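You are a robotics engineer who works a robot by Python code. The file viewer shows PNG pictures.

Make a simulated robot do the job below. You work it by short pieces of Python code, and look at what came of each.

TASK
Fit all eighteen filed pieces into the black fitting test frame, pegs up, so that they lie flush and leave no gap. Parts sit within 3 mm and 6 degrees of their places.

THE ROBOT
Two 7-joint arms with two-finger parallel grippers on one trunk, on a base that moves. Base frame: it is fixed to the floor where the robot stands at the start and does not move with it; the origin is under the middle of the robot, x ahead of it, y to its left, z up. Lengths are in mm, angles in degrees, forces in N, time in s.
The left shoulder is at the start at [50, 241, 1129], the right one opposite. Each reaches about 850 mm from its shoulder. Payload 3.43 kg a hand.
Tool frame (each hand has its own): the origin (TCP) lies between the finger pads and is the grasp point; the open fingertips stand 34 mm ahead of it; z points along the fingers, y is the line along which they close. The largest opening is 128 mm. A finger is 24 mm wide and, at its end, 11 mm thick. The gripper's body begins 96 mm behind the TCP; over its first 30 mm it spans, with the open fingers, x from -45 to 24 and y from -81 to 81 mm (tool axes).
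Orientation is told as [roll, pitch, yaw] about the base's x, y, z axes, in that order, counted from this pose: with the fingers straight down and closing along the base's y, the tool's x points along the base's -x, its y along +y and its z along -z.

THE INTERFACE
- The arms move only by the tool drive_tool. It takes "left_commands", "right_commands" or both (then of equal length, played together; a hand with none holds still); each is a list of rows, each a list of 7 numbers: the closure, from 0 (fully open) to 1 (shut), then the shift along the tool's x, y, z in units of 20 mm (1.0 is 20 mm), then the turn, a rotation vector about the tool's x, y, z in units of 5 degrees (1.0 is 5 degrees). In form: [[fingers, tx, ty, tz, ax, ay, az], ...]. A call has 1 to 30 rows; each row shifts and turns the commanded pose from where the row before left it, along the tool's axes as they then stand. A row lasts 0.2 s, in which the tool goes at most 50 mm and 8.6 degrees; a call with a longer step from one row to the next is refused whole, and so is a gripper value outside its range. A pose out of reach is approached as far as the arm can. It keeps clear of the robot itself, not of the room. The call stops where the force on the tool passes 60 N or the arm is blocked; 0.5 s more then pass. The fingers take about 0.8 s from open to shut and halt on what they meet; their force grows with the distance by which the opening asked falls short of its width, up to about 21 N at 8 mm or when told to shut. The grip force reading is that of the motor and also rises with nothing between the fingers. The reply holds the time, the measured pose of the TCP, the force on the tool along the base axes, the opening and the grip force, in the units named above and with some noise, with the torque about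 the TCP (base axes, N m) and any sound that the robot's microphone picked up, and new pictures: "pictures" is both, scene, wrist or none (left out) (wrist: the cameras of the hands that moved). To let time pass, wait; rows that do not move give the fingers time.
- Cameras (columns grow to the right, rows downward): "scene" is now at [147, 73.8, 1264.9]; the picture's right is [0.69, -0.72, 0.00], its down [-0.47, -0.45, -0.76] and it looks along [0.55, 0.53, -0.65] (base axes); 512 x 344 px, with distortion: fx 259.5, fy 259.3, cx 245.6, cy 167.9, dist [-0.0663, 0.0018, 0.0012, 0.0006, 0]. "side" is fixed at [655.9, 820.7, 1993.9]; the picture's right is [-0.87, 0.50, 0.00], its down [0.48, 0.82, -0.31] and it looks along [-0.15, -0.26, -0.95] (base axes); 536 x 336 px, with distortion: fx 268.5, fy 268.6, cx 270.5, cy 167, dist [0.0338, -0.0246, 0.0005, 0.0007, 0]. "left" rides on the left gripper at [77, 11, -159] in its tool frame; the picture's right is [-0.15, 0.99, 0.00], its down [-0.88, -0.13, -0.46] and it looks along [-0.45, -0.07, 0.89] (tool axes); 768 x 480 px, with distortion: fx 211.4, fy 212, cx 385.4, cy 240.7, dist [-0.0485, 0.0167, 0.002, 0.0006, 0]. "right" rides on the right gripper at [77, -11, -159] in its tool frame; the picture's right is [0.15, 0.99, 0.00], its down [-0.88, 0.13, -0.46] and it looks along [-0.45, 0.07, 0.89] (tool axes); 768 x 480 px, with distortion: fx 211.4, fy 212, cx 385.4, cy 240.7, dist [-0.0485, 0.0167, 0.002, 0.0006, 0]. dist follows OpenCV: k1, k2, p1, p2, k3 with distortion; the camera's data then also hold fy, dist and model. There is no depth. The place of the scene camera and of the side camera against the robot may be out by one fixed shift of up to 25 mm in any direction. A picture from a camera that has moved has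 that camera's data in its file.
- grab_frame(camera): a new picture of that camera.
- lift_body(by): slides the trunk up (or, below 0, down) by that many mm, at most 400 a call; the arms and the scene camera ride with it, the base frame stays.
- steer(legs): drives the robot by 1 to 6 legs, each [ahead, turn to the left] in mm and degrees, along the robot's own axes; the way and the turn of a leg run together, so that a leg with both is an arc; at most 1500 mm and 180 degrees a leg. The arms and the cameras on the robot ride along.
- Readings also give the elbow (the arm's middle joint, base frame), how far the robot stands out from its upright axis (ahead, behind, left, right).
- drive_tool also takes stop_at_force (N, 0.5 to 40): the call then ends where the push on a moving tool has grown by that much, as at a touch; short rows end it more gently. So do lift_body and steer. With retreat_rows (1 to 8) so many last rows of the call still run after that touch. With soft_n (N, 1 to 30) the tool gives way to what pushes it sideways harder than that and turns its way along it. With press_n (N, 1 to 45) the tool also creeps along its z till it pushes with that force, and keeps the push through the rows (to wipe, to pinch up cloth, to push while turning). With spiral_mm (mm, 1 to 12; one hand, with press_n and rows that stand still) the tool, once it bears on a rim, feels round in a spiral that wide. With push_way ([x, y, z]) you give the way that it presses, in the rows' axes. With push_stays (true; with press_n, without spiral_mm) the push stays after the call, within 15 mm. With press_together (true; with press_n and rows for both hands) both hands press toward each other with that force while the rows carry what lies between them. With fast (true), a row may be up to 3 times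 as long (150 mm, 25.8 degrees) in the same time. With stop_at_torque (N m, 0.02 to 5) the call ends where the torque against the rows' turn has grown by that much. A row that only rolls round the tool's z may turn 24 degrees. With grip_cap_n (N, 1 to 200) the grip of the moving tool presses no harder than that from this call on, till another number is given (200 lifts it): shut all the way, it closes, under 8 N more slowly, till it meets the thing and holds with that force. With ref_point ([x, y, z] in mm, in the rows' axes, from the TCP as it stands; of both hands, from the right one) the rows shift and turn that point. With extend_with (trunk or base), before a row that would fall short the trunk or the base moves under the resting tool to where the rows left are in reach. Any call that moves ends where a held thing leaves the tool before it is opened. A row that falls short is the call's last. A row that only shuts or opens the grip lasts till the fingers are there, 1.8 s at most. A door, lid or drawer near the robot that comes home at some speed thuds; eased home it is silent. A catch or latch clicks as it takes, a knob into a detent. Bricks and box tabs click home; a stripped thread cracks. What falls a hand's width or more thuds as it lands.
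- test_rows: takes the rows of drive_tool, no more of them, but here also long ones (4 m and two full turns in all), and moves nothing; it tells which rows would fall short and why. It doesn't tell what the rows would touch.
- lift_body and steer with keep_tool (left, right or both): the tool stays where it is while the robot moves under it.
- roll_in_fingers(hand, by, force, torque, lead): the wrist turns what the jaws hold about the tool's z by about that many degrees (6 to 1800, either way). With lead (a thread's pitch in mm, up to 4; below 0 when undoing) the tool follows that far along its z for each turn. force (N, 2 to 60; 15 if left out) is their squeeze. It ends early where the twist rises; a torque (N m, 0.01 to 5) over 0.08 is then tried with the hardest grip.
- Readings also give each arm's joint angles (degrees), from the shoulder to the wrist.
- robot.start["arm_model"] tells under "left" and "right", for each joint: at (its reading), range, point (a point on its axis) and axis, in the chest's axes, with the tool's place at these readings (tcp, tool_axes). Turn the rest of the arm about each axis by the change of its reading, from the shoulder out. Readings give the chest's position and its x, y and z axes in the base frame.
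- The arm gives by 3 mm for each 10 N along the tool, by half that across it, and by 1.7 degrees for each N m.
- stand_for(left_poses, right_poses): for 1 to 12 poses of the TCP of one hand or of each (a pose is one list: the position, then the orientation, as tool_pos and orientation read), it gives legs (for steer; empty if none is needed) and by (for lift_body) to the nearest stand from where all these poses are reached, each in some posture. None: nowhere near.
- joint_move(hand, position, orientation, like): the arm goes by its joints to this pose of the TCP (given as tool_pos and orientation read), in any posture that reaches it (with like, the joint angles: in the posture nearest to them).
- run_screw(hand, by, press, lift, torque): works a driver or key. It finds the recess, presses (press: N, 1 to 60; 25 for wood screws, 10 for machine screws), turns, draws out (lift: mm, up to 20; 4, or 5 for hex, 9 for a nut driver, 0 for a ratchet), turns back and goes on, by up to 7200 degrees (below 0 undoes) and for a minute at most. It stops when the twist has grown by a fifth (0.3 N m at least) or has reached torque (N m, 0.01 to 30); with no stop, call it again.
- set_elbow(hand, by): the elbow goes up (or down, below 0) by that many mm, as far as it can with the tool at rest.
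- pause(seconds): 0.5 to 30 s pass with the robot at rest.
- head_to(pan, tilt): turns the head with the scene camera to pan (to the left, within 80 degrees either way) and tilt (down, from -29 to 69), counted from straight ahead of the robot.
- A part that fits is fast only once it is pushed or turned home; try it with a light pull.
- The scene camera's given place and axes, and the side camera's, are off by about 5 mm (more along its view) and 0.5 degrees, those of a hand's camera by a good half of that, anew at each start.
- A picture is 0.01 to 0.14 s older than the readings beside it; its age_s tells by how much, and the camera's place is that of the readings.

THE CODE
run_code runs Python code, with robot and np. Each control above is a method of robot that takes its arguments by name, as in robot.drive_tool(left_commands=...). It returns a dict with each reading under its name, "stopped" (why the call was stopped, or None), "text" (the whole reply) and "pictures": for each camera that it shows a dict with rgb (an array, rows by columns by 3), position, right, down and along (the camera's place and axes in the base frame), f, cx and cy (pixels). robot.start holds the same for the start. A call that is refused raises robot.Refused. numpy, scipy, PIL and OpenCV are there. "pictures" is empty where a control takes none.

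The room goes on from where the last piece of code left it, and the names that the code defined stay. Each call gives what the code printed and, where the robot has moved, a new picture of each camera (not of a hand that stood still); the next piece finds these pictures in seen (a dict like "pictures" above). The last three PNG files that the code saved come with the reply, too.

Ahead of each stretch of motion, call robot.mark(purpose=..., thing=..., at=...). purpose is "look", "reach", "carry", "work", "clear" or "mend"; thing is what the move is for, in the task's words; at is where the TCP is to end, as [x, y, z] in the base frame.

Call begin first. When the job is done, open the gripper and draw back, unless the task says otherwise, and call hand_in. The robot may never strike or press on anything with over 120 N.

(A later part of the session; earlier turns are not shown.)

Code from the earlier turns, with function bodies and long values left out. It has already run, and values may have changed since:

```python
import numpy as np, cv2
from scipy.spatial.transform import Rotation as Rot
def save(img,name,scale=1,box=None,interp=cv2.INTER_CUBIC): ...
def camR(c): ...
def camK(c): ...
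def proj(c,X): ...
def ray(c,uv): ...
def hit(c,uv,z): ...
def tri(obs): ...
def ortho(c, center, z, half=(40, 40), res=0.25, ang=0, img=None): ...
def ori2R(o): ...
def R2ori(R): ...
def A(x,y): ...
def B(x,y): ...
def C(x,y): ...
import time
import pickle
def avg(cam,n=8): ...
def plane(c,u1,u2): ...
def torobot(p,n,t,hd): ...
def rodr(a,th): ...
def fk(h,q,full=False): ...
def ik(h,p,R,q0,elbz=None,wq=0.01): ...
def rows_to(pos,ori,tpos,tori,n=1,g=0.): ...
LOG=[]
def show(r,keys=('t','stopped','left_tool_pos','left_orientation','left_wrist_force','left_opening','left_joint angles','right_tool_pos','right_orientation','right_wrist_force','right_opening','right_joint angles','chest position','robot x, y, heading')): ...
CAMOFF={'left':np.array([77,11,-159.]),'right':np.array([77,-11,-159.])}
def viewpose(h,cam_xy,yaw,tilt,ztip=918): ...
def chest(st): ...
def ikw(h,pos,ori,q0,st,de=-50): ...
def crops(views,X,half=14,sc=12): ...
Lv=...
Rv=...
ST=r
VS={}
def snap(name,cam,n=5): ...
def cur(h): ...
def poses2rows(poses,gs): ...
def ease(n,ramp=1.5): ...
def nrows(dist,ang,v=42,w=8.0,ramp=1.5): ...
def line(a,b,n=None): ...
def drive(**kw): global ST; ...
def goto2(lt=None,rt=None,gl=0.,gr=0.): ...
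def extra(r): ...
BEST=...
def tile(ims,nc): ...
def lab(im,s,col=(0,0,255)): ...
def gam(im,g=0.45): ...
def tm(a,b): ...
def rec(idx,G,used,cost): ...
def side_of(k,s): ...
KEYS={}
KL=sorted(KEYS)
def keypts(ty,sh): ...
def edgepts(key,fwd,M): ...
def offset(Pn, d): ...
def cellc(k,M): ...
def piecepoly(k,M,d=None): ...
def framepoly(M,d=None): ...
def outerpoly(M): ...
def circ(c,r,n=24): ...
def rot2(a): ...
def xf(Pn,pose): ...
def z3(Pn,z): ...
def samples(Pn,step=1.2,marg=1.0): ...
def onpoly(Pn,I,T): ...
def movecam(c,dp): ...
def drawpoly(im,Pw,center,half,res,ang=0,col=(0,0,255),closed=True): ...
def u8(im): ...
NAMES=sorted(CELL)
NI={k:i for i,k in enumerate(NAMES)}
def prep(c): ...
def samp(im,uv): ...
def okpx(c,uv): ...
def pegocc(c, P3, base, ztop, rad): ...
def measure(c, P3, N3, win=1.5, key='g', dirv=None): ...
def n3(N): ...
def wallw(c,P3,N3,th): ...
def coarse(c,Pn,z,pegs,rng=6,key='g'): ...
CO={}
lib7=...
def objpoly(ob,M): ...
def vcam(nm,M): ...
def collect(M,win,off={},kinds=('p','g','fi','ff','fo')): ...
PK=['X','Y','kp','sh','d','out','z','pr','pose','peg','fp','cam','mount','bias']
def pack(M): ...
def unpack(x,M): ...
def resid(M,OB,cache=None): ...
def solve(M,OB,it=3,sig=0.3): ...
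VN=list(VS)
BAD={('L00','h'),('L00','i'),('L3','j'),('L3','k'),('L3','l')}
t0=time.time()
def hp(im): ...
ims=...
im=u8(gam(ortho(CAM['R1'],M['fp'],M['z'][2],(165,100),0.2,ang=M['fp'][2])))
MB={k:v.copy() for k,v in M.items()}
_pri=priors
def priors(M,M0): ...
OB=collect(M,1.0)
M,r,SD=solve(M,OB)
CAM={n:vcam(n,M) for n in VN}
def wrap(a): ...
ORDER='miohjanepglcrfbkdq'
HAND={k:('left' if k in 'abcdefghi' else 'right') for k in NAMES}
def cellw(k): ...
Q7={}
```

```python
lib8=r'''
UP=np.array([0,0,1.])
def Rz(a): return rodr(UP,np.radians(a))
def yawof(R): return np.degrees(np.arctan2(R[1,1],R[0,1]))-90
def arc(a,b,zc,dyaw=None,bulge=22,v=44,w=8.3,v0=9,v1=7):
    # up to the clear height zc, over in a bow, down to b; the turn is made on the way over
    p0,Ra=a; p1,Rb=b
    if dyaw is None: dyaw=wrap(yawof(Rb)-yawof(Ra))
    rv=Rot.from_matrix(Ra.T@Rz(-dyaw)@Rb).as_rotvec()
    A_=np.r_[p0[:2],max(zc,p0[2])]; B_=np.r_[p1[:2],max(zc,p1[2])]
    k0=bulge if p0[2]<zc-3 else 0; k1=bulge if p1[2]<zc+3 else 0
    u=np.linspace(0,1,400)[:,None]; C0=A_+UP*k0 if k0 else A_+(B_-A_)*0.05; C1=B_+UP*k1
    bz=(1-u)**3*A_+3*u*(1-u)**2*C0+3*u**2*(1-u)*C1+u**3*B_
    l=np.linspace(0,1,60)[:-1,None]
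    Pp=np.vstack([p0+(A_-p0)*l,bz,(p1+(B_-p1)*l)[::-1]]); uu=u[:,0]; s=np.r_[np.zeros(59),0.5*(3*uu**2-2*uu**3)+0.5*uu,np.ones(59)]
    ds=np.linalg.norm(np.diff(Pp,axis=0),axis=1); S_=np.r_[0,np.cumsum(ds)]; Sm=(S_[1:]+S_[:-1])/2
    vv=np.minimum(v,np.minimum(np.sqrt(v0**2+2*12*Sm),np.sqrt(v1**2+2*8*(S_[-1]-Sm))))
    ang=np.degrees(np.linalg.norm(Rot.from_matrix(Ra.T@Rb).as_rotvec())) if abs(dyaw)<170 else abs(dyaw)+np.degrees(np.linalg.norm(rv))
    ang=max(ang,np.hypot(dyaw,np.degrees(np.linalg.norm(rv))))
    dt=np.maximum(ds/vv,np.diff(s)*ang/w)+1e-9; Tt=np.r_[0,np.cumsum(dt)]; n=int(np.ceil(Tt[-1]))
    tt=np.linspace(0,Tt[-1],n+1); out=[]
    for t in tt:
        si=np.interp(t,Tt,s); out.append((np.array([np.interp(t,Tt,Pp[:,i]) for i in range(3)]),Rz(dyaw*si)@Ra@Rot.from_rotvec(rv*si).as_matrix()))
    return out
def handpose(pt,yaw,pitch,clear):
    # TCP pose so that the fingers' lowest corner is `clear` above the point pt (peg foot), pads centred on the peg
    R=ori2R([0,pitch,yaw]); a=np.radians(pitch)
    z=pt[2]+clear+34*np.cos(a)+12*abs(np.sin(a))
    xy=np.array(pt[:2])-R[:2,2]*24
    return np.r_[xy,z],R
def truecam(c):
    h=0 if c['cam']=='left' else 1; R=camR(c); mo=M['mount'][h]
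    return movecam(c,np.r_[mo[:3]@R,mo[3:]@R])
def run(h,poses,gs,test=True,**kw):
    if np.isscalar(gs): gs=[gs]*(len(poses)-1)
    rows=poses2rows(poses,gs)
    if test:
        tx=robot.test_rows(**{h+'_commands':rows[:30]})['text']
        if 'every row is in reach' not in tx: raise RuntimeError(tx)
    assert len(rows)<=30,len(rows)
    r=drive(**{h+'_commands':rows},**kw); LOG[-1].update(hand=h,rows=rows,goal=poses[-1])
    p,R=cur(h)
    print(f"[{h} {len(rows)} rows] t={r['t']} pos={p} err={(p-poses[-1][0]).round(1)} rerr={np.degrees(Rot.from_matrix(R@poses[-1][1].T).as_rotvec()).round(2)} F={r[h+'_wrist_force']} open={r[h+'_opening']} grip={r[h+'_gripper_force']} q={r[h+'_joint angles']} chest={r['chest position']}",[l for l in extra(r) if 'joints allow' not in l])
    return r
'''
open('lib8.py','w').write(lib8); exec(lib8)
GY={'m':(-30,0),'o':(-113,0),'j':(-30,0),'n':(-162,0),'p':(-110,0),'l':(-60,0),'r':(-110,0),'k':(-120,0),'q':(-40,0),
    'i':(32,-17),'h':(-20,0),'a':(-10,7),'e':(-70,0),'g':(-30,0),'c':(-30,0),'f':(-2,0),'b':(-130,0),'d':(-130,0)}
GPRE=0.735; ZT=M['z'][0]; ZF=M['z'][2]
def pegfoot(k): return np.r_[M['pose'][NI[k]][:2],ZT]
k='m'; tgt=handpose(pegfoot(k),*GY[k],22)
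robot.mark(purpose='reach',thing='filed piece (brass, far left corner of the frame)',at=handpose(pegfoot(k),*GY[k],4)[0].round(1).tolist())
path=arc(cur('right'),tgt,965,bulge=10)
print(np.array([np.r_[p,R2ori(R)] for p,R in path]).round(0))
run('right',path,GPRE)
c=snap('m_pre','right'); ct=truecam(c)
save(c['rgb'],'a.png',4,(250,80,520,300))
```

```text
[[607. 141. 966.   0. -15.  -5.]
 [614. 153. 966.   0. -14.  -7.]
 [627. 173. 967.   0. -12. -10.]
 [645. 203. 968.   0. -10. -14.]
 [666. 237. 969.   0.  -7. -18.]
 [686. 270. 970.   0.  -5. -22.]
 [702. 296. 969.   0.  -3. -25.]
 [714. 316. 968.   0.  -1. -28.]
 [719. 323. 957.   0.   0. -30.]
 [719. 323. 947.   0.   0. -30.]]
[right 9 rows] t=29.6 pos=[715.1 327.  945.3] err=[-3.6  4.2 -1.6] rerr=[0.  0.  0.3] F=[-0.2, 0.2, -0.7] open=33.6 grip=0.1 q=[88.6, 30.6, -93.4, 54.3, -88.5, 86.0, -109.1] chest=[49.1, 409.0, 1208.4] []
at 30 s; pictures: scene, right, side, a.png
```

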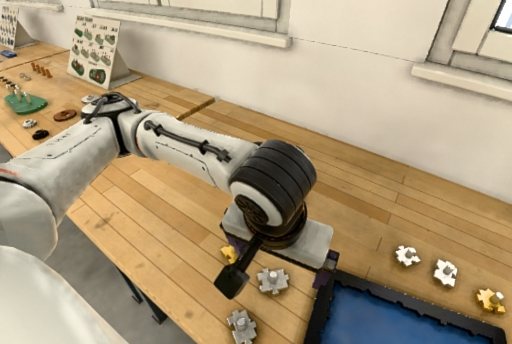

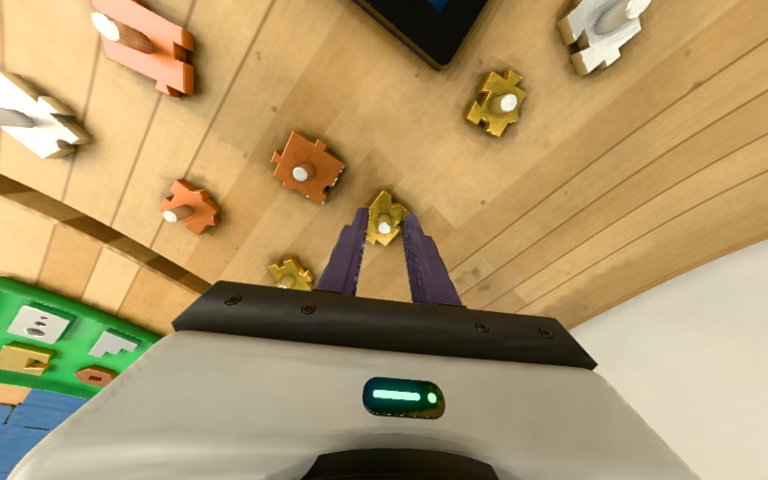

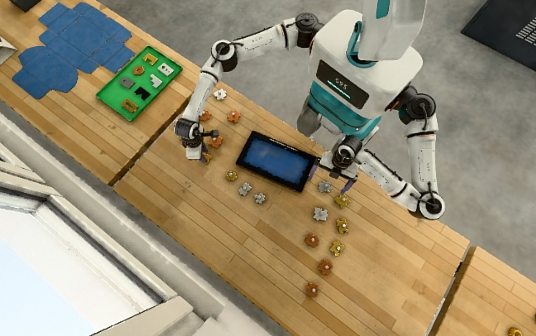

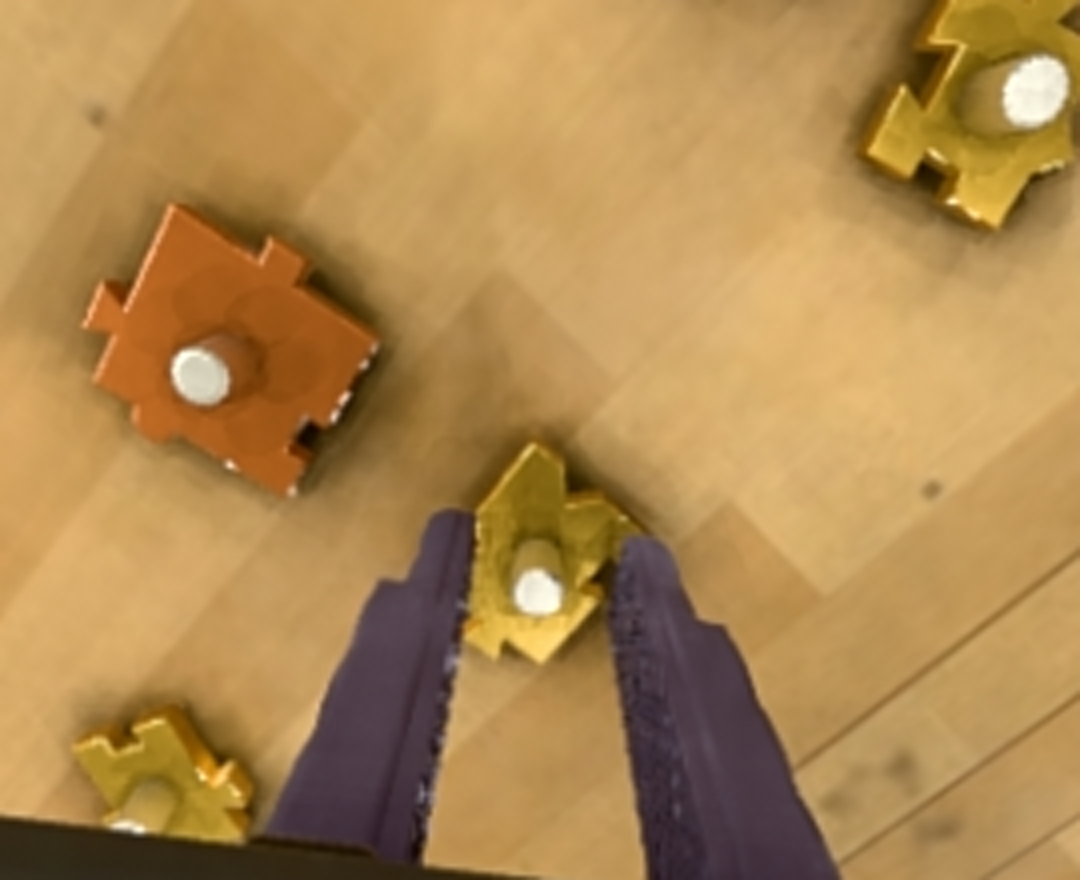

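```python
lib9=r'''
STATE={k:dict(pose=M['pose'][NI[k]].copy(),z=ZT,where='table') for k in NAMES}
PP={k:piecepoly(k,M) for k in NAMES}; FPOLY=framepoly(M); OPOLY=outerpoly(M); FP=M['fp'].copy(); TH=10.
def nominal(k): return np.r_[xf(cellc(k,M)[None],FP)[0],FP[2]]
def toframe(ps): return np.r_[(ps[:2]-FP[:2])@rot2(FP[2]),wrap(ps[2]-FP[2])]
def devi(k,ps): return toframe(ps)-np.r_[cellc(k,M),0]
def fromdev(k,d): return np.r_[xf((cellc(k,M)+d[:2])[None],FP)[0],FP[2]+d[2]]
def inpoly(Pn,Q):
    cn=Pn.astype(np.float32).reshape(-1,1,2); return np.array([cv2.pointPolygonTest(cn,(float(x),float(y)),True) for x,y in Q])
def hidden(c,P3,Pn,z0,z1,m=1.5):
    d=c['position']-P3; o=np.zeros(len(P3),bool)
    near=np.linalg.norm(P3[:,:2]+d[:,:2]*((z1-P3[:,2])/d[:,2])[:,None]-Pn.mean(0),axis=1)<60
    if near.any():
        for z in np.linspace(z0,z1,3):
            o[near]|=inpoly(Pn,(P3[:,:2]+d[:,:2]*((z-P3[:,2])/d[:,2])[:,None])[near])>-m
    return o
def gather(c,St,win,skip=(),held=None,useframe=True):
    # edge observations of all pieces in St and of the frame
    OBS=[]; H=c['position'][2]-ZT; hb=M['bias'][int(c['cam']=='right')]
    placed=[k for k in St if St[k]['where']=='frame']
    base=[np.r_[St[k]['pose'][:2],St[k]['z']] for k in St]; tops=[St[k]['z']+22 for k in St]
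    WP={k:xf(PP[k],St[k]['pose']) for k in St}
    items=[('p',k) for k in St if k not in skip]+[('g',k) for k in St if k not in skip and k!=held]+([('fi',0),('ff',0),('fo',0)] if useframe else [])
    for kind,k in items:
        if kind=='p': Pl,ps,z=PP[k],St[k]['pose'],St[k]['z']
        elif kind=='g': Pl,ps,z=circ((0,0),M['pr'][0]),St[k]['pose'],St[k]['z']+M['z'][1]-M['z'][0]
        else: Pl,ps,z=(OPOLY if kind=='fo' else FPOLY),FP,(M['z'][3] if kind=='ff' else ZF)
        if kind in 'pg' and np.linalg.norm(ps[:2]-c['position'][:2])/H>1.5: continue
        I,T=(np.arange(24),np.full(24,.5)) if kind=='g' else samples(Pl,4 if kind=='fo' else 1.0,8 if kind=='fo' else 1.3)
        Ql,Nl=onpoly(Pl,I,T); Q=xf(Ql,ps); N=Nl@rot2(ps[2]).T; P3=z3(Q,z); N3=n3(N)
        ok=((P3-c['position'])@c['along']>60)&(np.linalg.norm(Q-c['position'][:2],axis=1)/H<1.5); ok[ok]=okpx(c,proj(c,P3[ok]))
        if not ok.any(): continue
        if kind!='g': ok&=~pegocc(c,P3,base,tops,8.5)
        if held and k!=held and z<St[held]['z']-1 and ok.any(): ok[ok]=~hidden(c,P3[ok],WP[held],max(z,St[held]['z']-TH),St[held]['z'],2.0)
        ww=wallw(c,P3,N3,TH)*(-1 if kind in('fi','ff') else 1); seam=np.zeros(len(Q),bool)
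        if kind=='fo': ok&=ww<-0.3
        if kind=='ff':
            ok&=ww>2.5
            for j in placed:
                if ok.any(): ok[ok]=~hidden(c,P3[ok],WP[j],z,ZF,2.5)
        if (kind=='fi' or (kind=='p' and z<ZF+2 and St[k]['where']=='frame')) and ok.any():
            for j in placed:
                if j!=k and St[j]['z']<ZF+2 and np.linalg.norm(Q-St[j]['pose'][:2],axis=1).min()<45:
                    seam|=inpoly(WP[j],Q+N*(1.5 if kind=='p' else -1.5))>-0.3
            ok&=~seam
        if ok.sum()<6: continue
        Ql,Nl,P3,N3,ww=Ql[ok],Nl[ok],P3[ok],N3[ok],ww[ok]
        if kind=='fi':
            uv,sg,ppm,so=measure(c,P3,N3,win,'gg',(1,0.3,-1)); uv2,sg2,_,so2=measure(c,P3,N3,win,'gg',(1,1,0.2)); m=ww*ppm>2.5
            uv[m]=uv2[m]; sg[m]=sg2[m]
        elif kind=='ff': uv,sg,ppm,so=measure(c,P3,N3,win,'gg',(-.3,-1,-1))
        else: uv,sg,ppm,so=measure(c,P3,N3,win)
        w=np.clip(sg/(20 if kind in 'pg' else 10),0,1)*np.where((ww>0)&(kind=='p'),0.6,1)*(0.5 if kind in('g','ff') else 1)
        bi={'p':0,'g':2,'fi':3,'ff':5,'fo':6}[kind]+((ww*ppm>(0.3 if kind=='p' else 2.5))&(kind in('p','fi'))).astype(int)
        OBS.append(dict(kind=kind,k=k,Ql=Ql,Nl=Nl,dz=z-(St[k]['z'] if kind in 'pg' else 0),uv=uv,w=w,ppm=ppm,b=hb[bi],loc=ray(c,uv)@camR(c).T))
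    return OBS
def locate(c0,free={},held=None,inhand=None,skip=(),wins=(3,2,1.3,1.0),csig=(.8,.8,.8,.12,.12,.12),St0=None,useframe=True,verbose=True):
    # free: piece -> prior sigma (x,y,angle,z).  inhand: (centre, x axis) of the held piece in camera axes
    prep(c0); ct=truecam(c0); St={k:dict(v) for k,v in (St0 or STATE).items()}; FK=list(free)
    sig=np.r_[csig,np.concatenate([free[k] for k in FK]) if FK else []]; x=np.zeros(len(sig))
    def state(x):
        c=movecam(ct,x[:6]); S2={k:dict(v) for k,v in St.items()}
        if inhand is not None:
            R=camR(c); ce=c['position']+inhand[0]@R; ax=inhand[1]@R
            S2[held].update(pose=np.r_[ce[:2],np.degrees(np.arctan2(ax[1],ax[0]))],z=ce[2])
        for i,k in enumerate(FK): S2[k]['pose']=S2[k]['pose']+x[6+4*i:9+4*i]; S2[k]['z']=S2[k]['z']+x[9+4*i]
        return c,S2
    def res(x,OBS):
        c,S2=state(x); p,R=c['position'],camR(c); out=[]
        for o in OBS:
            ps,z=(S2[o['k']]['pose'],S2[o['k']]['z']+o['dz']) if o['kind'] in 'pg' else (FP,o['dz'])
            v=o['loc']@R; Hh=p[:2]+v[:,:2]*((z-p[2])/v[:,2])[:,None]
            out.append(((Hh-xf(o['Ql'],ps))*(o['Nl']@rot2(ps[2]).T)).sum(1)*o['ppm']-o['b'])
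        return np.concatenate(out)
    for win in wins:
        c,S2=state(x); OBS=gather(c,S2,win,skip,held,useframe); w0=np.concatenate([o['w'] for o in OBS]); r0=res(x,OBS)
        J=np.stack([(res(x+np.eye(len(x))[i]*1e-3,OBS)-r0)/1e-3 for i in range(len(x))],1); dx=np.zeros(len(x))
        for it in range(12):
            r=r0+J@dx; s=0.3*max(1,2*win-0.6*it); w=w0**2/(1+(r/s)**2)/0.75**2
            A=J.T@(J*w[:,None])+np.diag(1/sig**2); dx=-np.linalg.solve(A,J.T@(w*r0)+x/sig**2)
        x=x+dx
    c,S2=state(x); r=res(x,OBS); sd=np.sqrt(np.diag(np.linalg.inv(A))); i=0; info={}
    for o in OBS: o['r']=r[i:i+len(o['w'])]; i+=len(o['w'])
    if verbose:
        print('  cam corr',x[:6].round(2),'sd',sd[:3].round(2),'n',len(r),'med',np.median(abs(r)).round(2),' '.join(f"{o['k'] or o['kind']}:{len(o['r'])}/{np.median(abs(o['r'])):.2f}" for o in OBS if o['kind']!='g'))
        for i,k in enumerate(FK): print('   ',k,'shift',x[6+4*i:10+4*i].round(2),'sd',sd[6+4*i:10+4*i].round(2))
    c['OBS']=OBS; c['sd']=sd; c['x']=x
    return c,S2
def overlay(c,S2,center,z,half=(45,45),res=0.12,ang=0,keys=None,g=0.7,extra_=()):
    im=u8(gam(ortho(c,center,z,half,res,ang),g)); pc=c['position']
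    def pr(Pn,zz): return pc[:2]+(Pn-pc[:2])*(z-pc[2])/(zz-pc[2])
    drawpoly(im,pr(xf(FPOLY,FP),ZF),center,half,res,ang,(255,0,0))
    for k in (keys or S2): drawpoly(im,pr(xf(PP[k],S2[k]['pose']),S2[k]['z']),center,half,res,ang,(0,255,0) if S2[k]['where']=='hand' else (0,255,255))
    for Pn,zz,col in extra_: drawpoly(im,pr(Pn,zz),center,half,res,ang,col)
    return im
def tcpfrom(c):
    # tool pose from the located camera, by the nominal mount
    h=c['cam']; s=1 if h=='left' else -1; mo=M['mount'][int(h=='right')]
    return c['position'],camR(c)
'''
open('lib9.py','w').write(lib9); exec(lib9)
VS['m_pre']['closed']=True
c1,S1=locate(VS['m_pre']); print(c1['position'])
ST=robot.pause(seconds=1.0); show(ST,('t','right_tool_pos','right_orientation','right_joint angles','right_wrist_force','chest position'))
c=snap('m_pre2','right',3); c['closed']=True
c2,S2=locate(c); print(c2['position'],c2['position']-c1['position'],np.degrees(Rot.from_matrix(camR(c2).T@camR(c1)).as_rotvec()))
save(overlay(c2,S2,STATE['m']['pose'],ZT,(70,70),0.14),'a.png')
```

```text
cam corr [ 0.05 -1.45 -0.08  0.01 -0.    0.01] sd [0.21 0.16 0.07] n 1260 med 0.24 k:108/0.14 l:162/0.14 m:128/0.15 n:215/0.18 o:108/0.29 p:144/0.45 q:151/0.35 r:92/0.37 fi:11/1.38 fo:9/0.61
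[ 642.038  354.471 1102.249]
t 30.6
right_tool_pos [715.0, 326.8, 945.4]
right_orientation [0.1, 0.0, -29.6]
right_joint angles [88.6, 30.7, -93.4, 54.5, -88.6, 86.0, -109.1]
right_wrist_force [-0.7, 0.0, 0.3]
chest position [49.2, 409.0, 1208.4]
  cam corr [-0.19 -1.2  -0.37 -0.   -0.03  0.04] sd [0.2  0.16 0.06] n 1259 med 0.25 k:108/0.17 l:162/0.14 m:129/0.15 n:215/0.18 o:108/0.22 p:143/0.55 q:151/0.30 r:91/0.41 fi:11/0.33 fo:9/0.55
[ 641.599  354.519 1101.967] [-0.439  0.048 -0.282] [-0.021 -0.089  0.058]
at 31 s; pictures: scene, side, a.png
```

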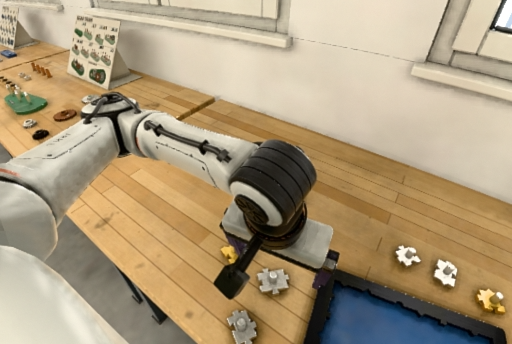

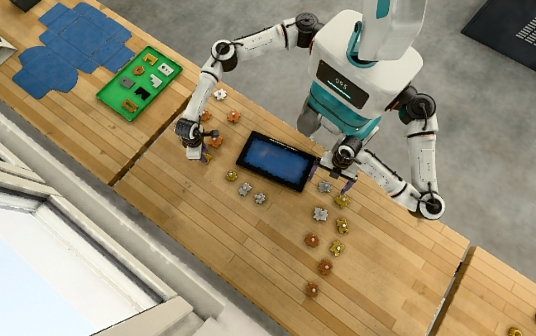

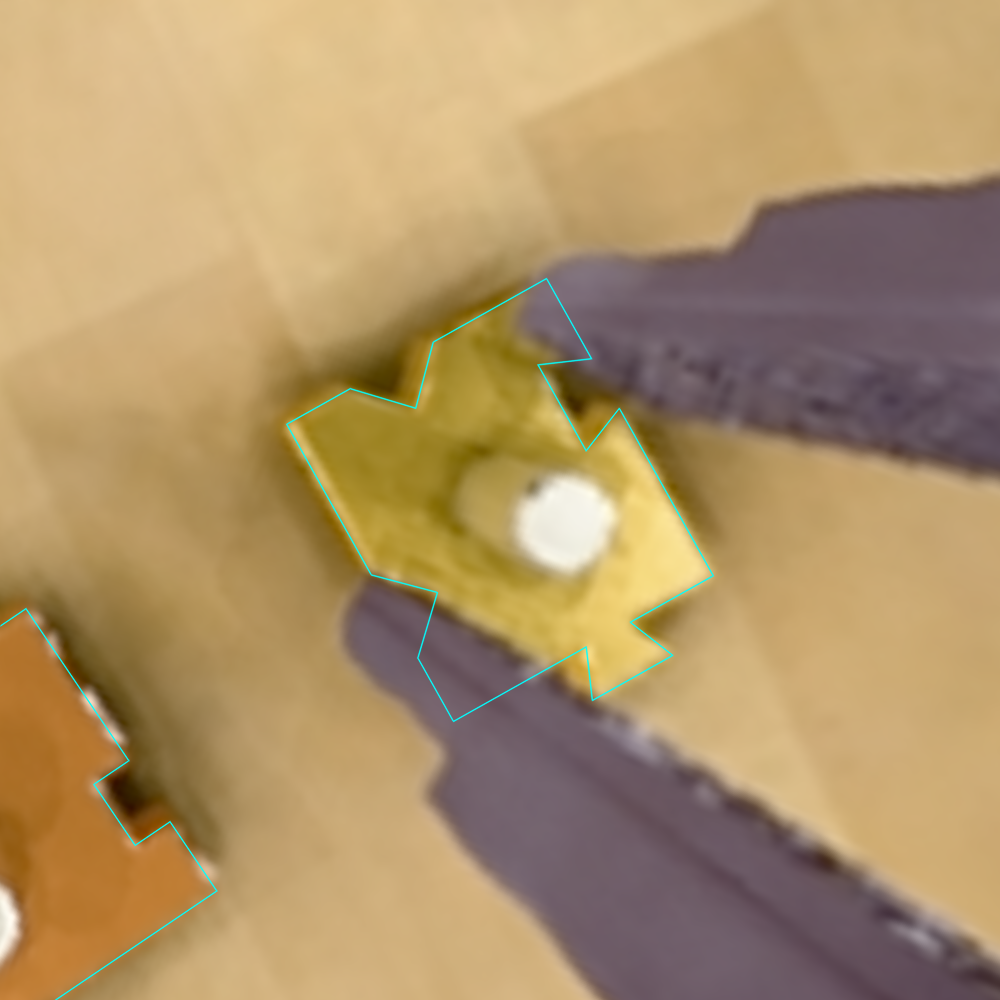

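```python
lib10=r'''
def _mount(h):
    s=1 if h=='left' else -1
    Rc=np.array([[-0.1467*s,0.9892,0],[-0.8800,-0.1305*s,-0.4567],[-0.4518,-0.0670*s,0.8896]]); u,_,vt=np.linalg.svd(Rc); Rc=u@vt
    c=truecam(dict(cam=h,position=CAMOFF[h].copy(),right=Rc[0],down=Rc[1],along=Rc[2]))
    return c['position'],camR(c)
MOUNT={h:_mount(h) for h in ('left','right')}
def tcpfrom(c):
    o,Rc=MOUNT[c['cam']]; R=camR(c).T@Rc
    return c['position']-R@o,R
def look(name,h,n=4,**kw):
    c=snap(name,h,n); c['closed']=True; prep(c)
    ct,S2=locate(c,**kw); p,R=tcpfrom(ct); p0,R0_=cur(h)
    print('  tcp by camera',p.round(2),R2ori(R).round(2),'minus reading',(p-p0).round(2),(R2ori(R)-R2ori(R0_)).round(2))
    LOG[-1].setdefault('seen',(p,R))
    return ct,S2
def still(pose,n): return [pose]*n
'''
open('lib10.py','w').write(lib10); exec(lib10)
k='m'; h='right'
a=tcpfrom(c2); tgt=handpose(pegfoot(k),R2ori(a[1])[2],0,4); print(a[0],tgt[0])
path=line(a,tgt,3)+still(tgt,2)
run(h,path,[GPRE]*3+[1,1])
cg,Sg=look('m_g',h,free={k:(2,2,2,0.01)},held=k)
save(overlay(cg,Sg,STATE['m']['pose'],ZT,(45,45),0.09),'a.png')
save(VS['m_g']['rgb'],'b.png',8,(320,170,450,300))
```

```text
[713.696 325.599 943.494] [718.657 322.788 928.861]
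[right 5 rows] t=32.4 pos=[718.1 323.2 929.9] err=[-0.6  0.4  1. ] rerr=[ 0.09 -0.05 -0.01] F=[-0.3, -1.2, -0.5] open=12.4 grip=21.2 q=[87.2, 30.1, -93.6, 52.0, -88.8, 84.6, -110.8] chest=[49.2, 409.0, 1208.4] []
  cam corr [-0.13 -0.23 -0.35  0.   -0.02  0.1 ] sd [0.2  0.18 0.07] n 1003 med 0.22 k:86/0.12 l:160/0.14 m:97/0.18 n:215/0.21 o:91/0.21 p:119/0.38 q:151/0.40 fo:6/0.66
    m shift [-0.15 -0.03 -0.15  0.  ] sd [0.2  0.2  0.46 0.01]
  tcp by camera [718.78 321.53 928.87] [ -0.08   0.12 -29.56] minus reading [ 0.68 -1.67 -1.03] [-0.18  0.12  0.04]
at 32 s; pictures: scene, right, side, a.png, b.png
```

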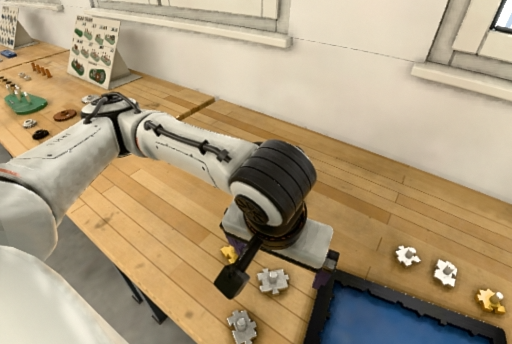

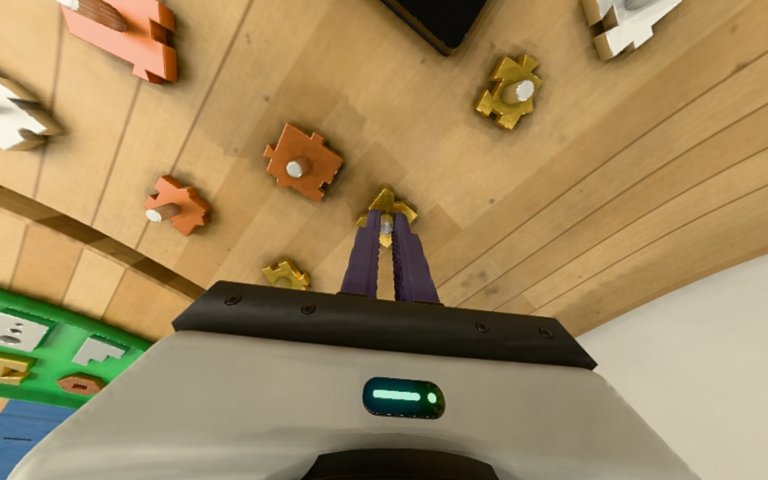

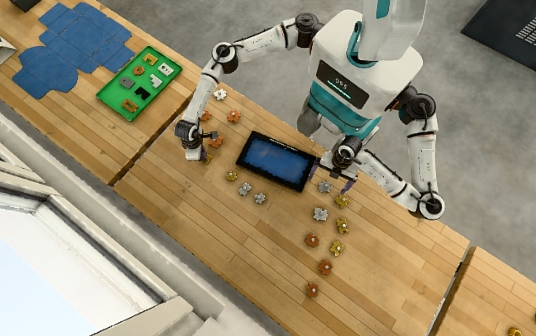

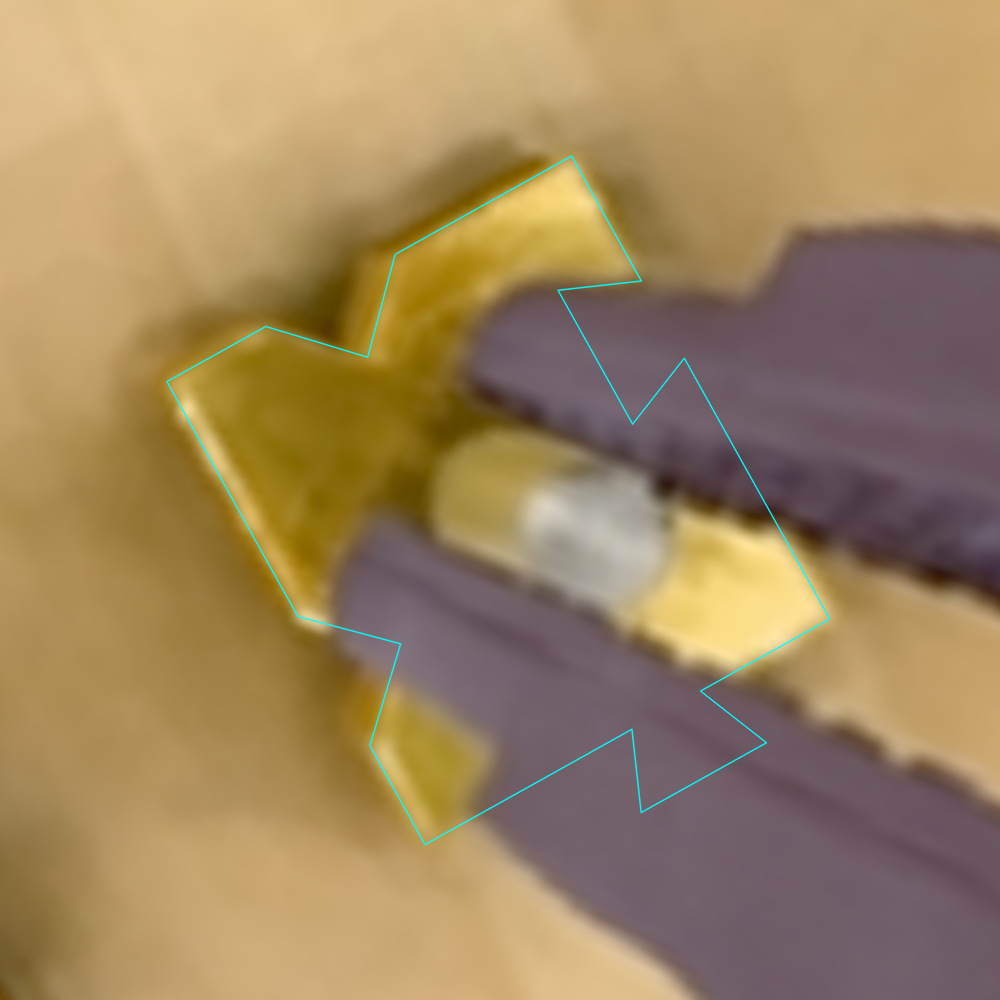

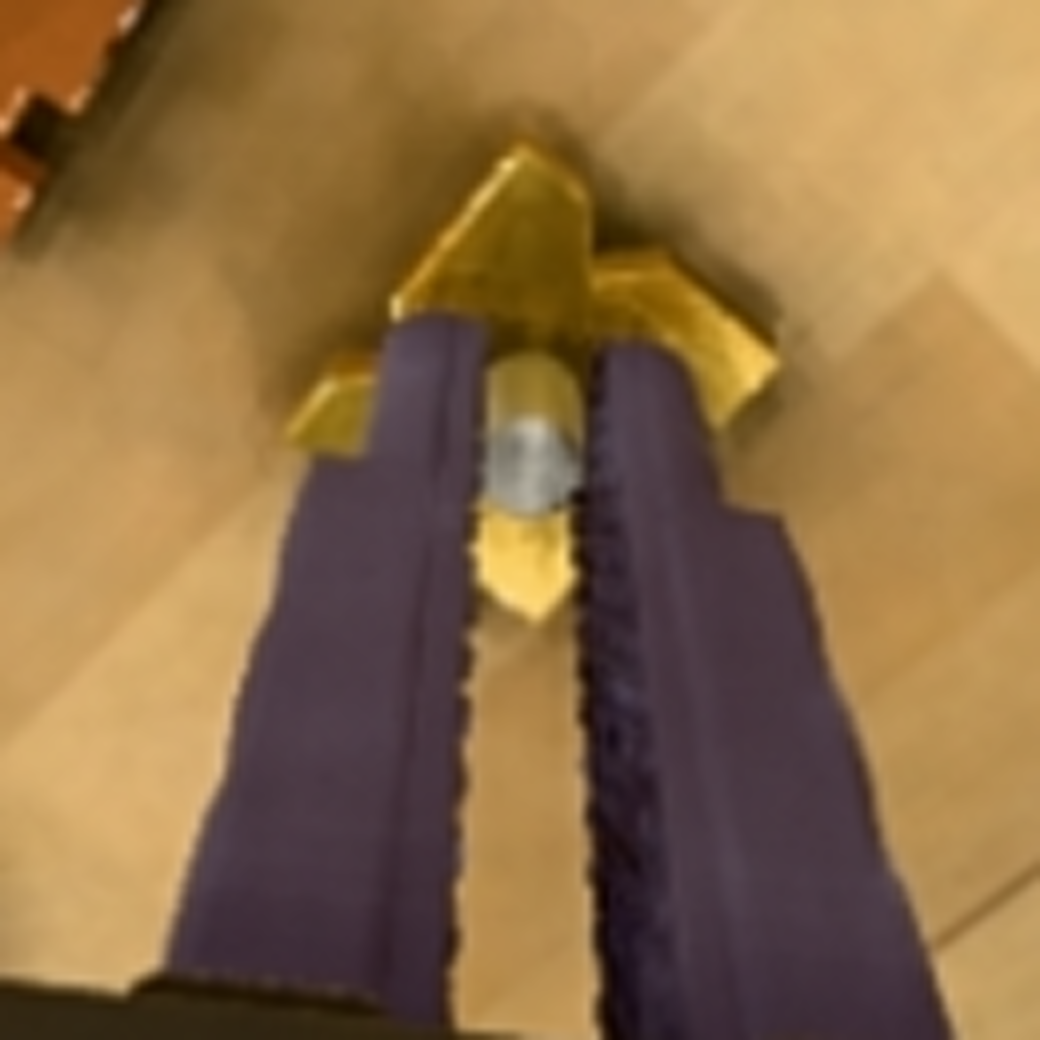

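```python
def integ(pose,rows):
    p,R=pose[0].copy(),pose[1].copy()
    for w in rows:
        p=p+R@np.array(w[1:4])*20; R=R@Rot.from_rotvec(np.radians(np.array(w[4:])*5)).as_matrix()
    return p,R
CMD={}
for h,Vw,st0 in (('right',Rv,([319.3,552.6,1215.7],[-0.1,0.1,17.6])),('left',Lv[1:],([591.7,1005.7,965.9],[0.1,-20.0,45.0]))):
    cmd=(np.array(st0[0]),ori2R(st0[1])); prev=cmd
    for i in range(len(Vw)):
        T=(Vw[i][0],ori2R(Vw[i][1])); lg=LOG[i]; n=[9,4,6,5,9,4,5][i]
        cmd=integ(cmd,poses2rows(line(prev,T,n),[0]*n)); prev=(np.array(lg[h+'_tool_pos']),ori2R(lg[h+'_orientation']))
        pc=tcpfrom(CAM[('R%d'%(i+1)) if h=='right' else 'L%d'%(i+2)])
        print(h,i,'reading-cmd',(prev[0]-cmd[0]).round(1),'cam-cmd',(pc[0]-cmd[0]).round(1),(R2ori(pc[1])-R2ori(cmd[1])).round(2))
    if h=='right':
        for lg,pc in zip(LOG[7:],[tcpfrom(c2),tcpfrom(cg)]):
            cmd=integ(cmd,lg['rows']); print('reading-cmd',(lg['right_tool_pos']-cmd[0]).round(1),'cam-cmd',(pc[0]-cmd[0]).round(1),(R2ori(pc[1])-R2ori(cmd[1])).round(2))
    CMD[h]=cmd
def inhand_of(c,S2,k):
    R=camR(c); ps=S2[k]['pose']; a=np.radians(ps[2])
    return (R@(np.r_[ps[:2],S2[k]['z']]-c['position']),R@np.array([np.cos(a),np.sin(a),0]))
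def tcp_for(c,S2,k,goal,ztop):
    p,R=tcpfrom(c); ps=S2[k]['pose']; d=wrap(goal[2]-ps[2]); Z=Rz(d)
    return np.r_[goal[:2],ztop]+Z@(p-np.r_[ps[:2],S2[k]['z']]),Z@R
k='m'; h='right'
IH=inhand_of(cg,Sg,k); STATE[k].update(Sg[k]); STATE[k]['where']='hand'
tgt=tcp_for(cg,Sg,k,fromdev(k,np.array([0,0,0.])),ZF+TH+6); print(tgt[0],R2ori(tgt[1]))
```

```text
right 0 reading-cmd [-0.6 -0.3  1.5] cam-cmd [ 0.5 -0.6  0.9] [-0.07 -0.12 -0.03]
right 1 reading-cmd [ 2.6 -0.3  3.8] cam-cmd [ 3.1 -0.1  1.5] [-0.08  0.04 -0.01]
right 2 reading-cmd [ 2.1 -0.3  2.9] cam-cmd [ 1.8 -0.3  2. ] [ 0.26 -0.11  0.  ]
right 3 reading-cmd [ 2.3 -0.2  1.2] cam-cmd [ 2.2 -1.1 -0.2] [ 0.18 -0.36  0.15]
right 4 reading-cmd [-2.  -3.5  2. ] cam-cmd [-0.9 -3.4  2.1] [ 0.17 -0.06  0.  ]
right 5 reading-cmd [ 1.1 -1.   2.7] cam-cmd [ 1.3 -1.4  0.1] [ 0.23 -0.08 -0.18]
right 6 reading-cmd [ 3.8 -1.5  1.9] cam-cmd [ 4.7 -0.8  1. ] [ 0.32 -0.22 -0.31]
reading-cmd [1.  2.4 1.9] cam-cmd [-0.4  1.   0.1] [0.4  0.07 0.19]
reading-cmd [-1.   1.5  1.2] cam-cmd [-0.3 -0.2  0.1] [0.32 0.19 0.22]
left 0 reading-cmd [-2.3  1.4  0.2] cam-cmd [-3.2  1.7  0.6] [-0.16  0.22  0.1 ]
left 1 reading-cmd [-1.6  1.1  1.1] cam-cmd [-2.9  0.6  0.8] [ 0.06 -0.23  0.13]
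left 2 reading-cmd [-2.9  0.4  0.1] cam-cmd [-3.9 -0.7 -0.2] [-0.17 -0.11 -0.07]
left 3 reading-cmd [-1.3 -1.2  0.6] cam-cmd [-2.6 -1.1  0.8] [-0.27 -0.33  0.03]
[417.766 601.049 952.793] [  -0.078    0.121 -112.529]
at 32 s; pictures: none, as the robot has not moved
```

```python
CMD['right']=(CMD['right'][0]+[1.2,-0.7,0.8],ori2R(R2ori(CMD['right'][1])+[0.17,-0.07,0]))
CMD['left']=(CMD['left'][0]+[-3.1,0.1,0.5],ori2R(R2ori(CMD['left'][1])+[-0.13,-0.1,0.05]))
lib11=r'''
def integ(pose,rows):
    p,R=pose[0].copy(),pose[1].copy()
    for w in rows:
        p=p+R@np.array(w[1:4])*20; R=R@Rot.from_rotvec(np.radians(np.array(w[4:])*5)).as_matrix()
    return p,R
LOST={'left':False,'right':False}
def go(h,poses,gs,**kw):
    r=run(h,poses,gs,**kw)
    CMD[h]=integ(CMD[h],LOG[-1]['rows']); LOST[h]=LOST[h] or bool(r['stopped']) or 'press_n' in kw or 'soft_n' in kw
    return r
def look(name,h,n=4,**kw):
    c=snap(name,h,n); c['closed']=True; prep(c)
    ct,S2=locate(c,**kw); p,R=tcpfrom(ct); p0,R0_=cur(h)
    e=p-CMD[h][0]; rv=Rot.from_matrix(R@CMD[h][1].T).as_rotvec(); al=1 if LOST[h] else 0.25; LOST[h]=False
    print('  tcp by camera',p.round(2),R2ori(R).round(2),'minus reading',(p-p0).round(2),'minus cmd',e.round(2),np.degrees(rv).round(2))
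    CMD[h]=(CMD[h][0]+al*e,Rot.from_rotvec(al*rv).as_matrix()@CMD[h][1])
    LOG[-1].setdefault('seen',(p,R))
    return ct,S2
def inhand_of(c,S2,k):
    R=camR(c); ps=S2[k]['pose']; a=np.radians(ps[2])
    return (R@(np.r_[ps[:2],S2[k]['z']]-c['position']),R@np.array([np.cos(a),np.sin(a),0]))
def tcp_for(c,S2,k,goal,ztop):
    p,R=tcpfrom(c); ps=S2[k]['pose']; d=wrap(goal[2]-ps[2]); Z=Rz(d)
    return np.r_[goal[:2],ztop]+Z@(p-np.r_[ps[:2],S2[k]['z']]),Z@R
'''
open('lib11.py','w').write(lib11); exec(lib11)
robot.mark(purpose='carry',thing='filed piece (brass) into the far left corner of the frame',at=(tgt[0]-[0,0,16]).round(1).tolist())
path=arc(CMD[h],tgt,972,bulge=18)
go(h,path,1)
ch,Sh=look('m_h1',h,held=k,inhand=IH,free={k:(.3,.3,.5,.2)})
print(devi(k,Sh[k]['pose']),Sh[k]['z']-TH-ZF)
save(overlay(ch,Sh,nominal(k),ZF,(60,50),0.1,FP[2]),'a.png')
```

```text
[right 15 rows] t=35.9 pos=[417.1 602.9 961.4] err=[-0.7  1.9  8.6] rerr=[2.16 2.16 0.46] F=[1.5, -8.5, 16.8] open=12.4 grip=21.0 q=[93.0, 2.3, -94.5, 86.0, -85.0, 83.1, 32.9] chest=[48.6, 410.0, 1204.2] []
  cam corr [-3.44 -0.07  0.29 -0.05 -0.05  0.02] sd [0.21 0.22 0.07] n 1705 med 0.28 a:153/0.18 b:186/0.16 c:205/0.26 d:116/0.25 j:127/0.17 k:136/0.13 l:143/0.24 m:98/1.09 fi:326/0.84 ff:49/0.14 fo:12/0.10
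    m shift [-0.05  0.19  0.42 -0.02] sd [0.25 0.24 0.46 0.2 ]
  tcp by camera [414.69 603.34 961.04] [  -2.83    1.37 -112.05] minus reading [-2.41  0.44 -0.36] minus cmd [-3.08  2.29  8.25] [2.2  2.07 0.51]
[-5.845 -1.312  0.916] 14.249460823228219
at 36 s; pictures: scene, right, left, side, a.png
```

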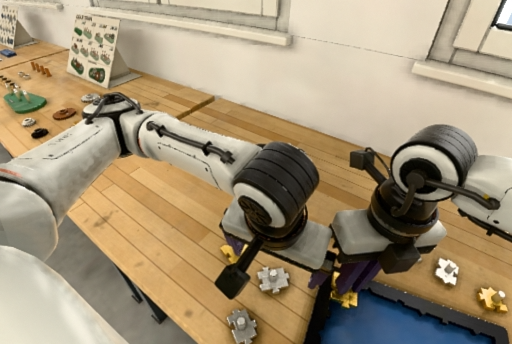

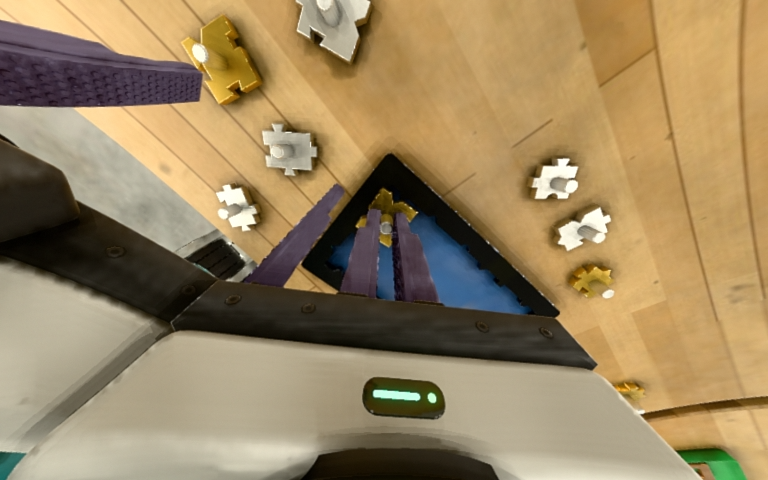

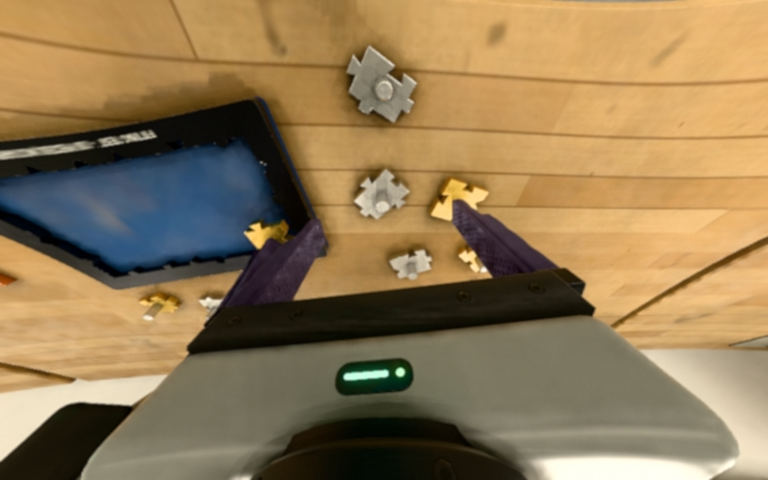

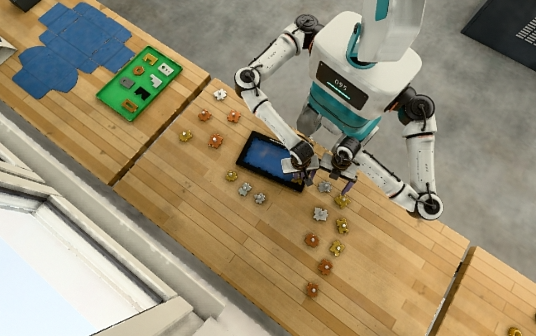

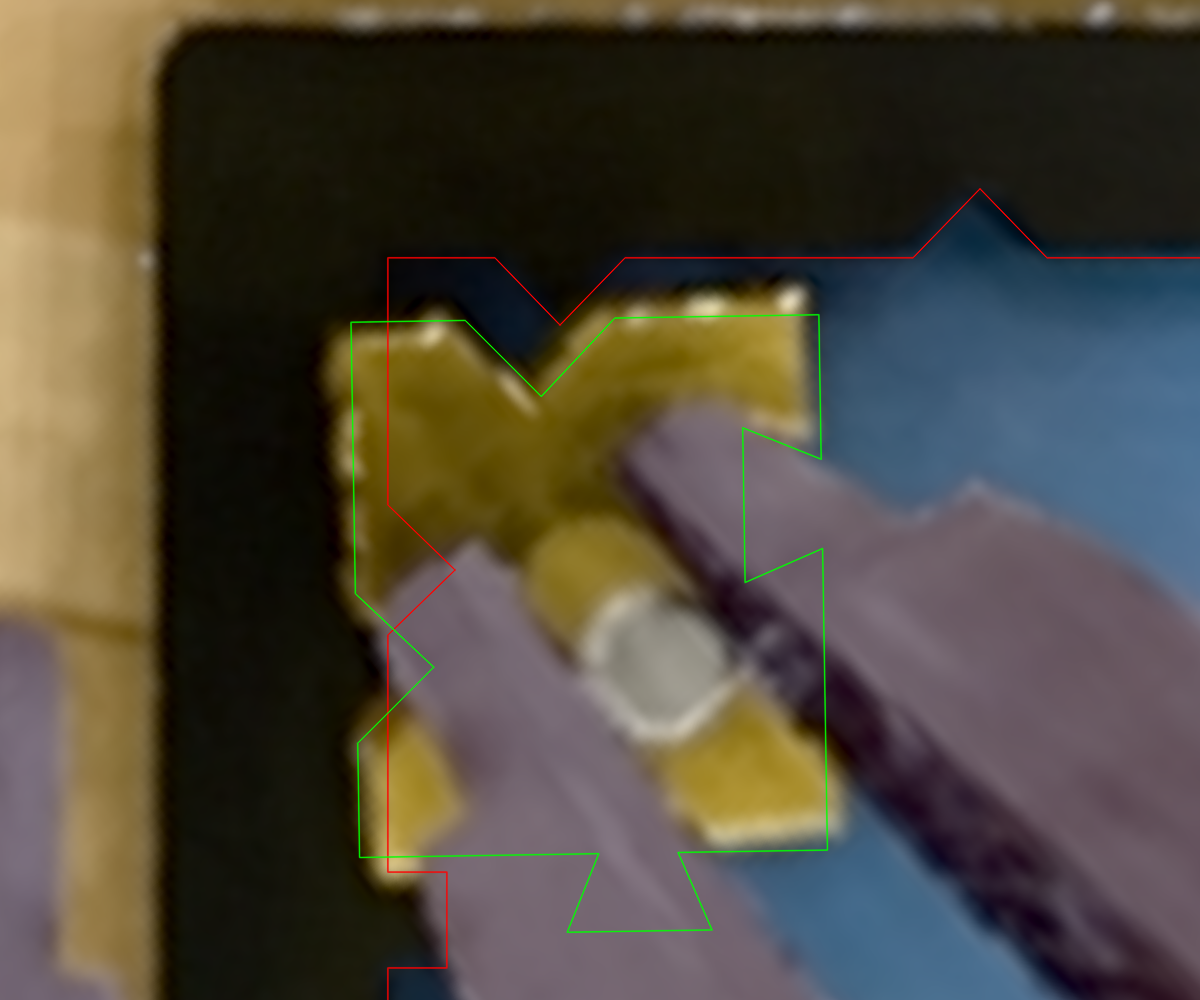

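```python
print(ST['left_wrist_force'],ST['left_tool_pos'],ST['left_orientation'],CMD['left'][0])
CMD['right']=(tgt[0].copy(),tgt[1].copy())
tl=handpose(pegfoot('i'),*GY['i'],22); print(tl[0])
p0,Ra=CMD['left']; B_=tl[0].copy(); B_[2]=966
u=np.linspace(0,1,300)[:,None]; bz=(1-u)**3*p0+3*u*(1-u)**2*np.array([285,840,968.])+3*u**2*(1-u)*(B_+[-20,-15,12])+u**3*tl[0]
Sx=np.r_[0,np.cumsum(np.linalg.norm(np.diff(bz,axis=0),axis=1))]; n=14; ss=ease(n,2.5); rv=Rot.from_matrix(Ra.T@tl[1]).as_rotvec()
pl=[CMD['left']]+[(np.array([np.interp(s*Sx[-1],Sx,bz[:,i]) for i in range(3)]),Ra@Rot.from_rotvec(rv*s).as_matrix()) for s in ss]
pr_=[CMD['right'],(tgt[0]+[0,0,8],tgt[1])]+[(tgt[0]+[0,0,14],tgt[1])]*(len(pl)-2)
print(np.array([p for p,R in pl]).round())
rl=poses2rows(pl,[0,0]+[GPRE]*(len(pl)-3)); rr=poses2rows(pr_,[1]*(len(pl)-1))
print(robot.test_rows(left_commands=rl,right_commands=rr)['text'])
```

```text
[-1.9, 8.0, -18.6] [327.0, 691.3, 956.9] [1.8, -14.7, 35.0] [328.79  688.903 966.61 ]
[580.304 998.062 948.884]
[[329. 689. 967.]
 [329. 689. 967.]
 [327. 696. 967.]
 [324. 718. 967.]
 [328. 754. 968.]
 [341. 789. 968.]
 [361. 820. 969.]
 [384. 849. 969.]
 [409. 875. 969.]
 [437. 900. 969.]
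 [466. 923. 968.]
 [496. 944. 967.]
 [526. 965. 964.]
 [557. 984. 959.]
 [575. 995. 953.]
 [580. 998. 949.]]
every row is in reach
at 36 s; pictures: scene, side
```

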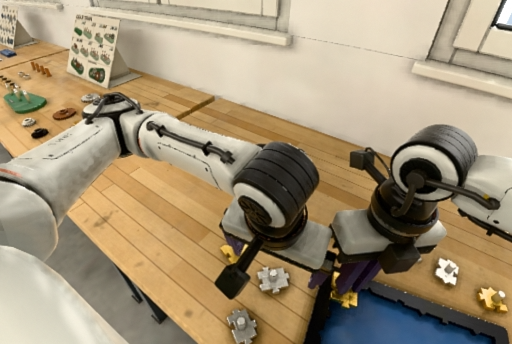

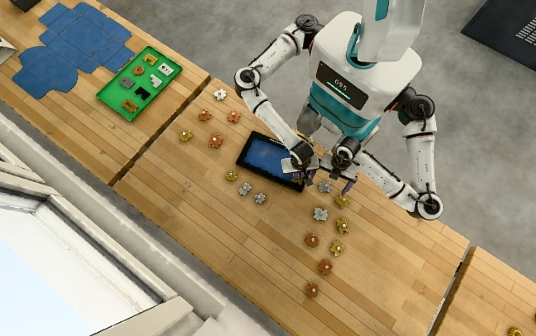

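```python
pr_=[CMD['right'],(tgt[0]+[0,0,12],tgt[1])]+[(tgt[0]+[0,0,22],tgt[1])]*(len(pl)-2)
rr=poses2rows(pr_,[1]*(len(pl)-1))
robot.mark(purpose='mend',thing='free the two hands; left hand to the far copper piece',at=tl[0].round(1).tolist())
r=drive(left_commands=rl,right_commands=rr); show(r); print(extra(r))
CMD['left']=integ(CMD['left'],rl); CMD['right']=integ(CMD['right'],rr)
ch,Sh=look('m_h2','right',held='m',inhand=IH,free={'m':(1,1,6,.2)},wins=(4,3,2,1.3,1.0))
print(devi(k,Sh[k]['pose']),Sh[k]['z']-TH-ZF)
save(overlay(ch,Sh,nominal(k),ZF,(60,50),0.1,FP[2]),'a.png')
ci,Si=look('i_pre','left',free={'i':(1,1,2,.01)})
save(overlay(ci,Si,Si['i']['pose'],ZT,(45,45),0.1),'b.png')
save(np.hstack([VS[n]['rgb'][170:270,340:435] for n in ('m_g','m_h1','m_h2')]),'c.png',6)
```

```text
t 39.2
stopped None
left_tool_pos [582.8, 998.1, 949.9]
left_orientation [0.1, -16.8, 31.7]
left_wrist_force [0.5, 0.4, -0.1]
left_opening 34.1
left_joint angles [79.5, 31.9, -67.9, 39.0, 65.9, -77.5, 19.6]
right_tool_pos [416.5, 603.2, 974.7]
right_orientation [-0.2, 0.1, -112.6]
right_wrist_force [-0.4, -0.3, -1.6]
right_opening 12.4
right_joint angles [94.9, 0.4, -94.7, 85.2, -84.7, 85.5, 34.4]
chest position [49.8, 409.8, 1207.3]
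robot x, y, heading [49.8, 408.2, 17.7]
["left joints allow a turn about the tool's z of: [190.0, -150.0]", "right joints allow a turn about the tool's z of: [140.0, -200.0]"]
  cam corr [-2.85 -1.06 -0.68 -0.1   0.07  0.  ] sd [0.21 0.22 0.08] n 1815 med 0.23 a:152/0.14 b:187/0.16 c:207/0.17 d:118/0.18 j:128/0.14 k:137/0.13 l:143/0.26 m:94/0.21 fi:377/0.80 ff:97/0.08 fo:19/0.13
    m shift [0.05 0.35 3.96 0.03] sd [0.2  0.21 0.48 0.2 ]
  tcp by camera [414.38 603.46 974.03] [  -0.14    0.12 -112.53] minus reading [-2.12  0.26 -0.67] minus cmd [-3.38  2.41 -0.76] [0.03 0.06 0.  ]
[-4.236 -1.084  3.967] 27.26679722864276
  cam corr [-0.3  -0.65 -0.26 -0.06  0.05 -0.12] sd [0.35 0.36 0.29] n 455 med 0.22 f:73/0.26 h:185/0.22 i:149/0.17
    i shift [ 0.2  -0.02  0.34  0.  ] sd [0.26 0.24 0.53 0.01]
  tcp by camera [581.39 997.86 950.  ] [  0.09 -16.62  31.74] minus reading [-1.41 -0.24  0.1 ] minus cmd [ 1.08 -0.2   1.11] [-0.12  0.37 -0.23]
at 39 s; pictures: scene, right, left, side, a.png, b.png, c.png
```

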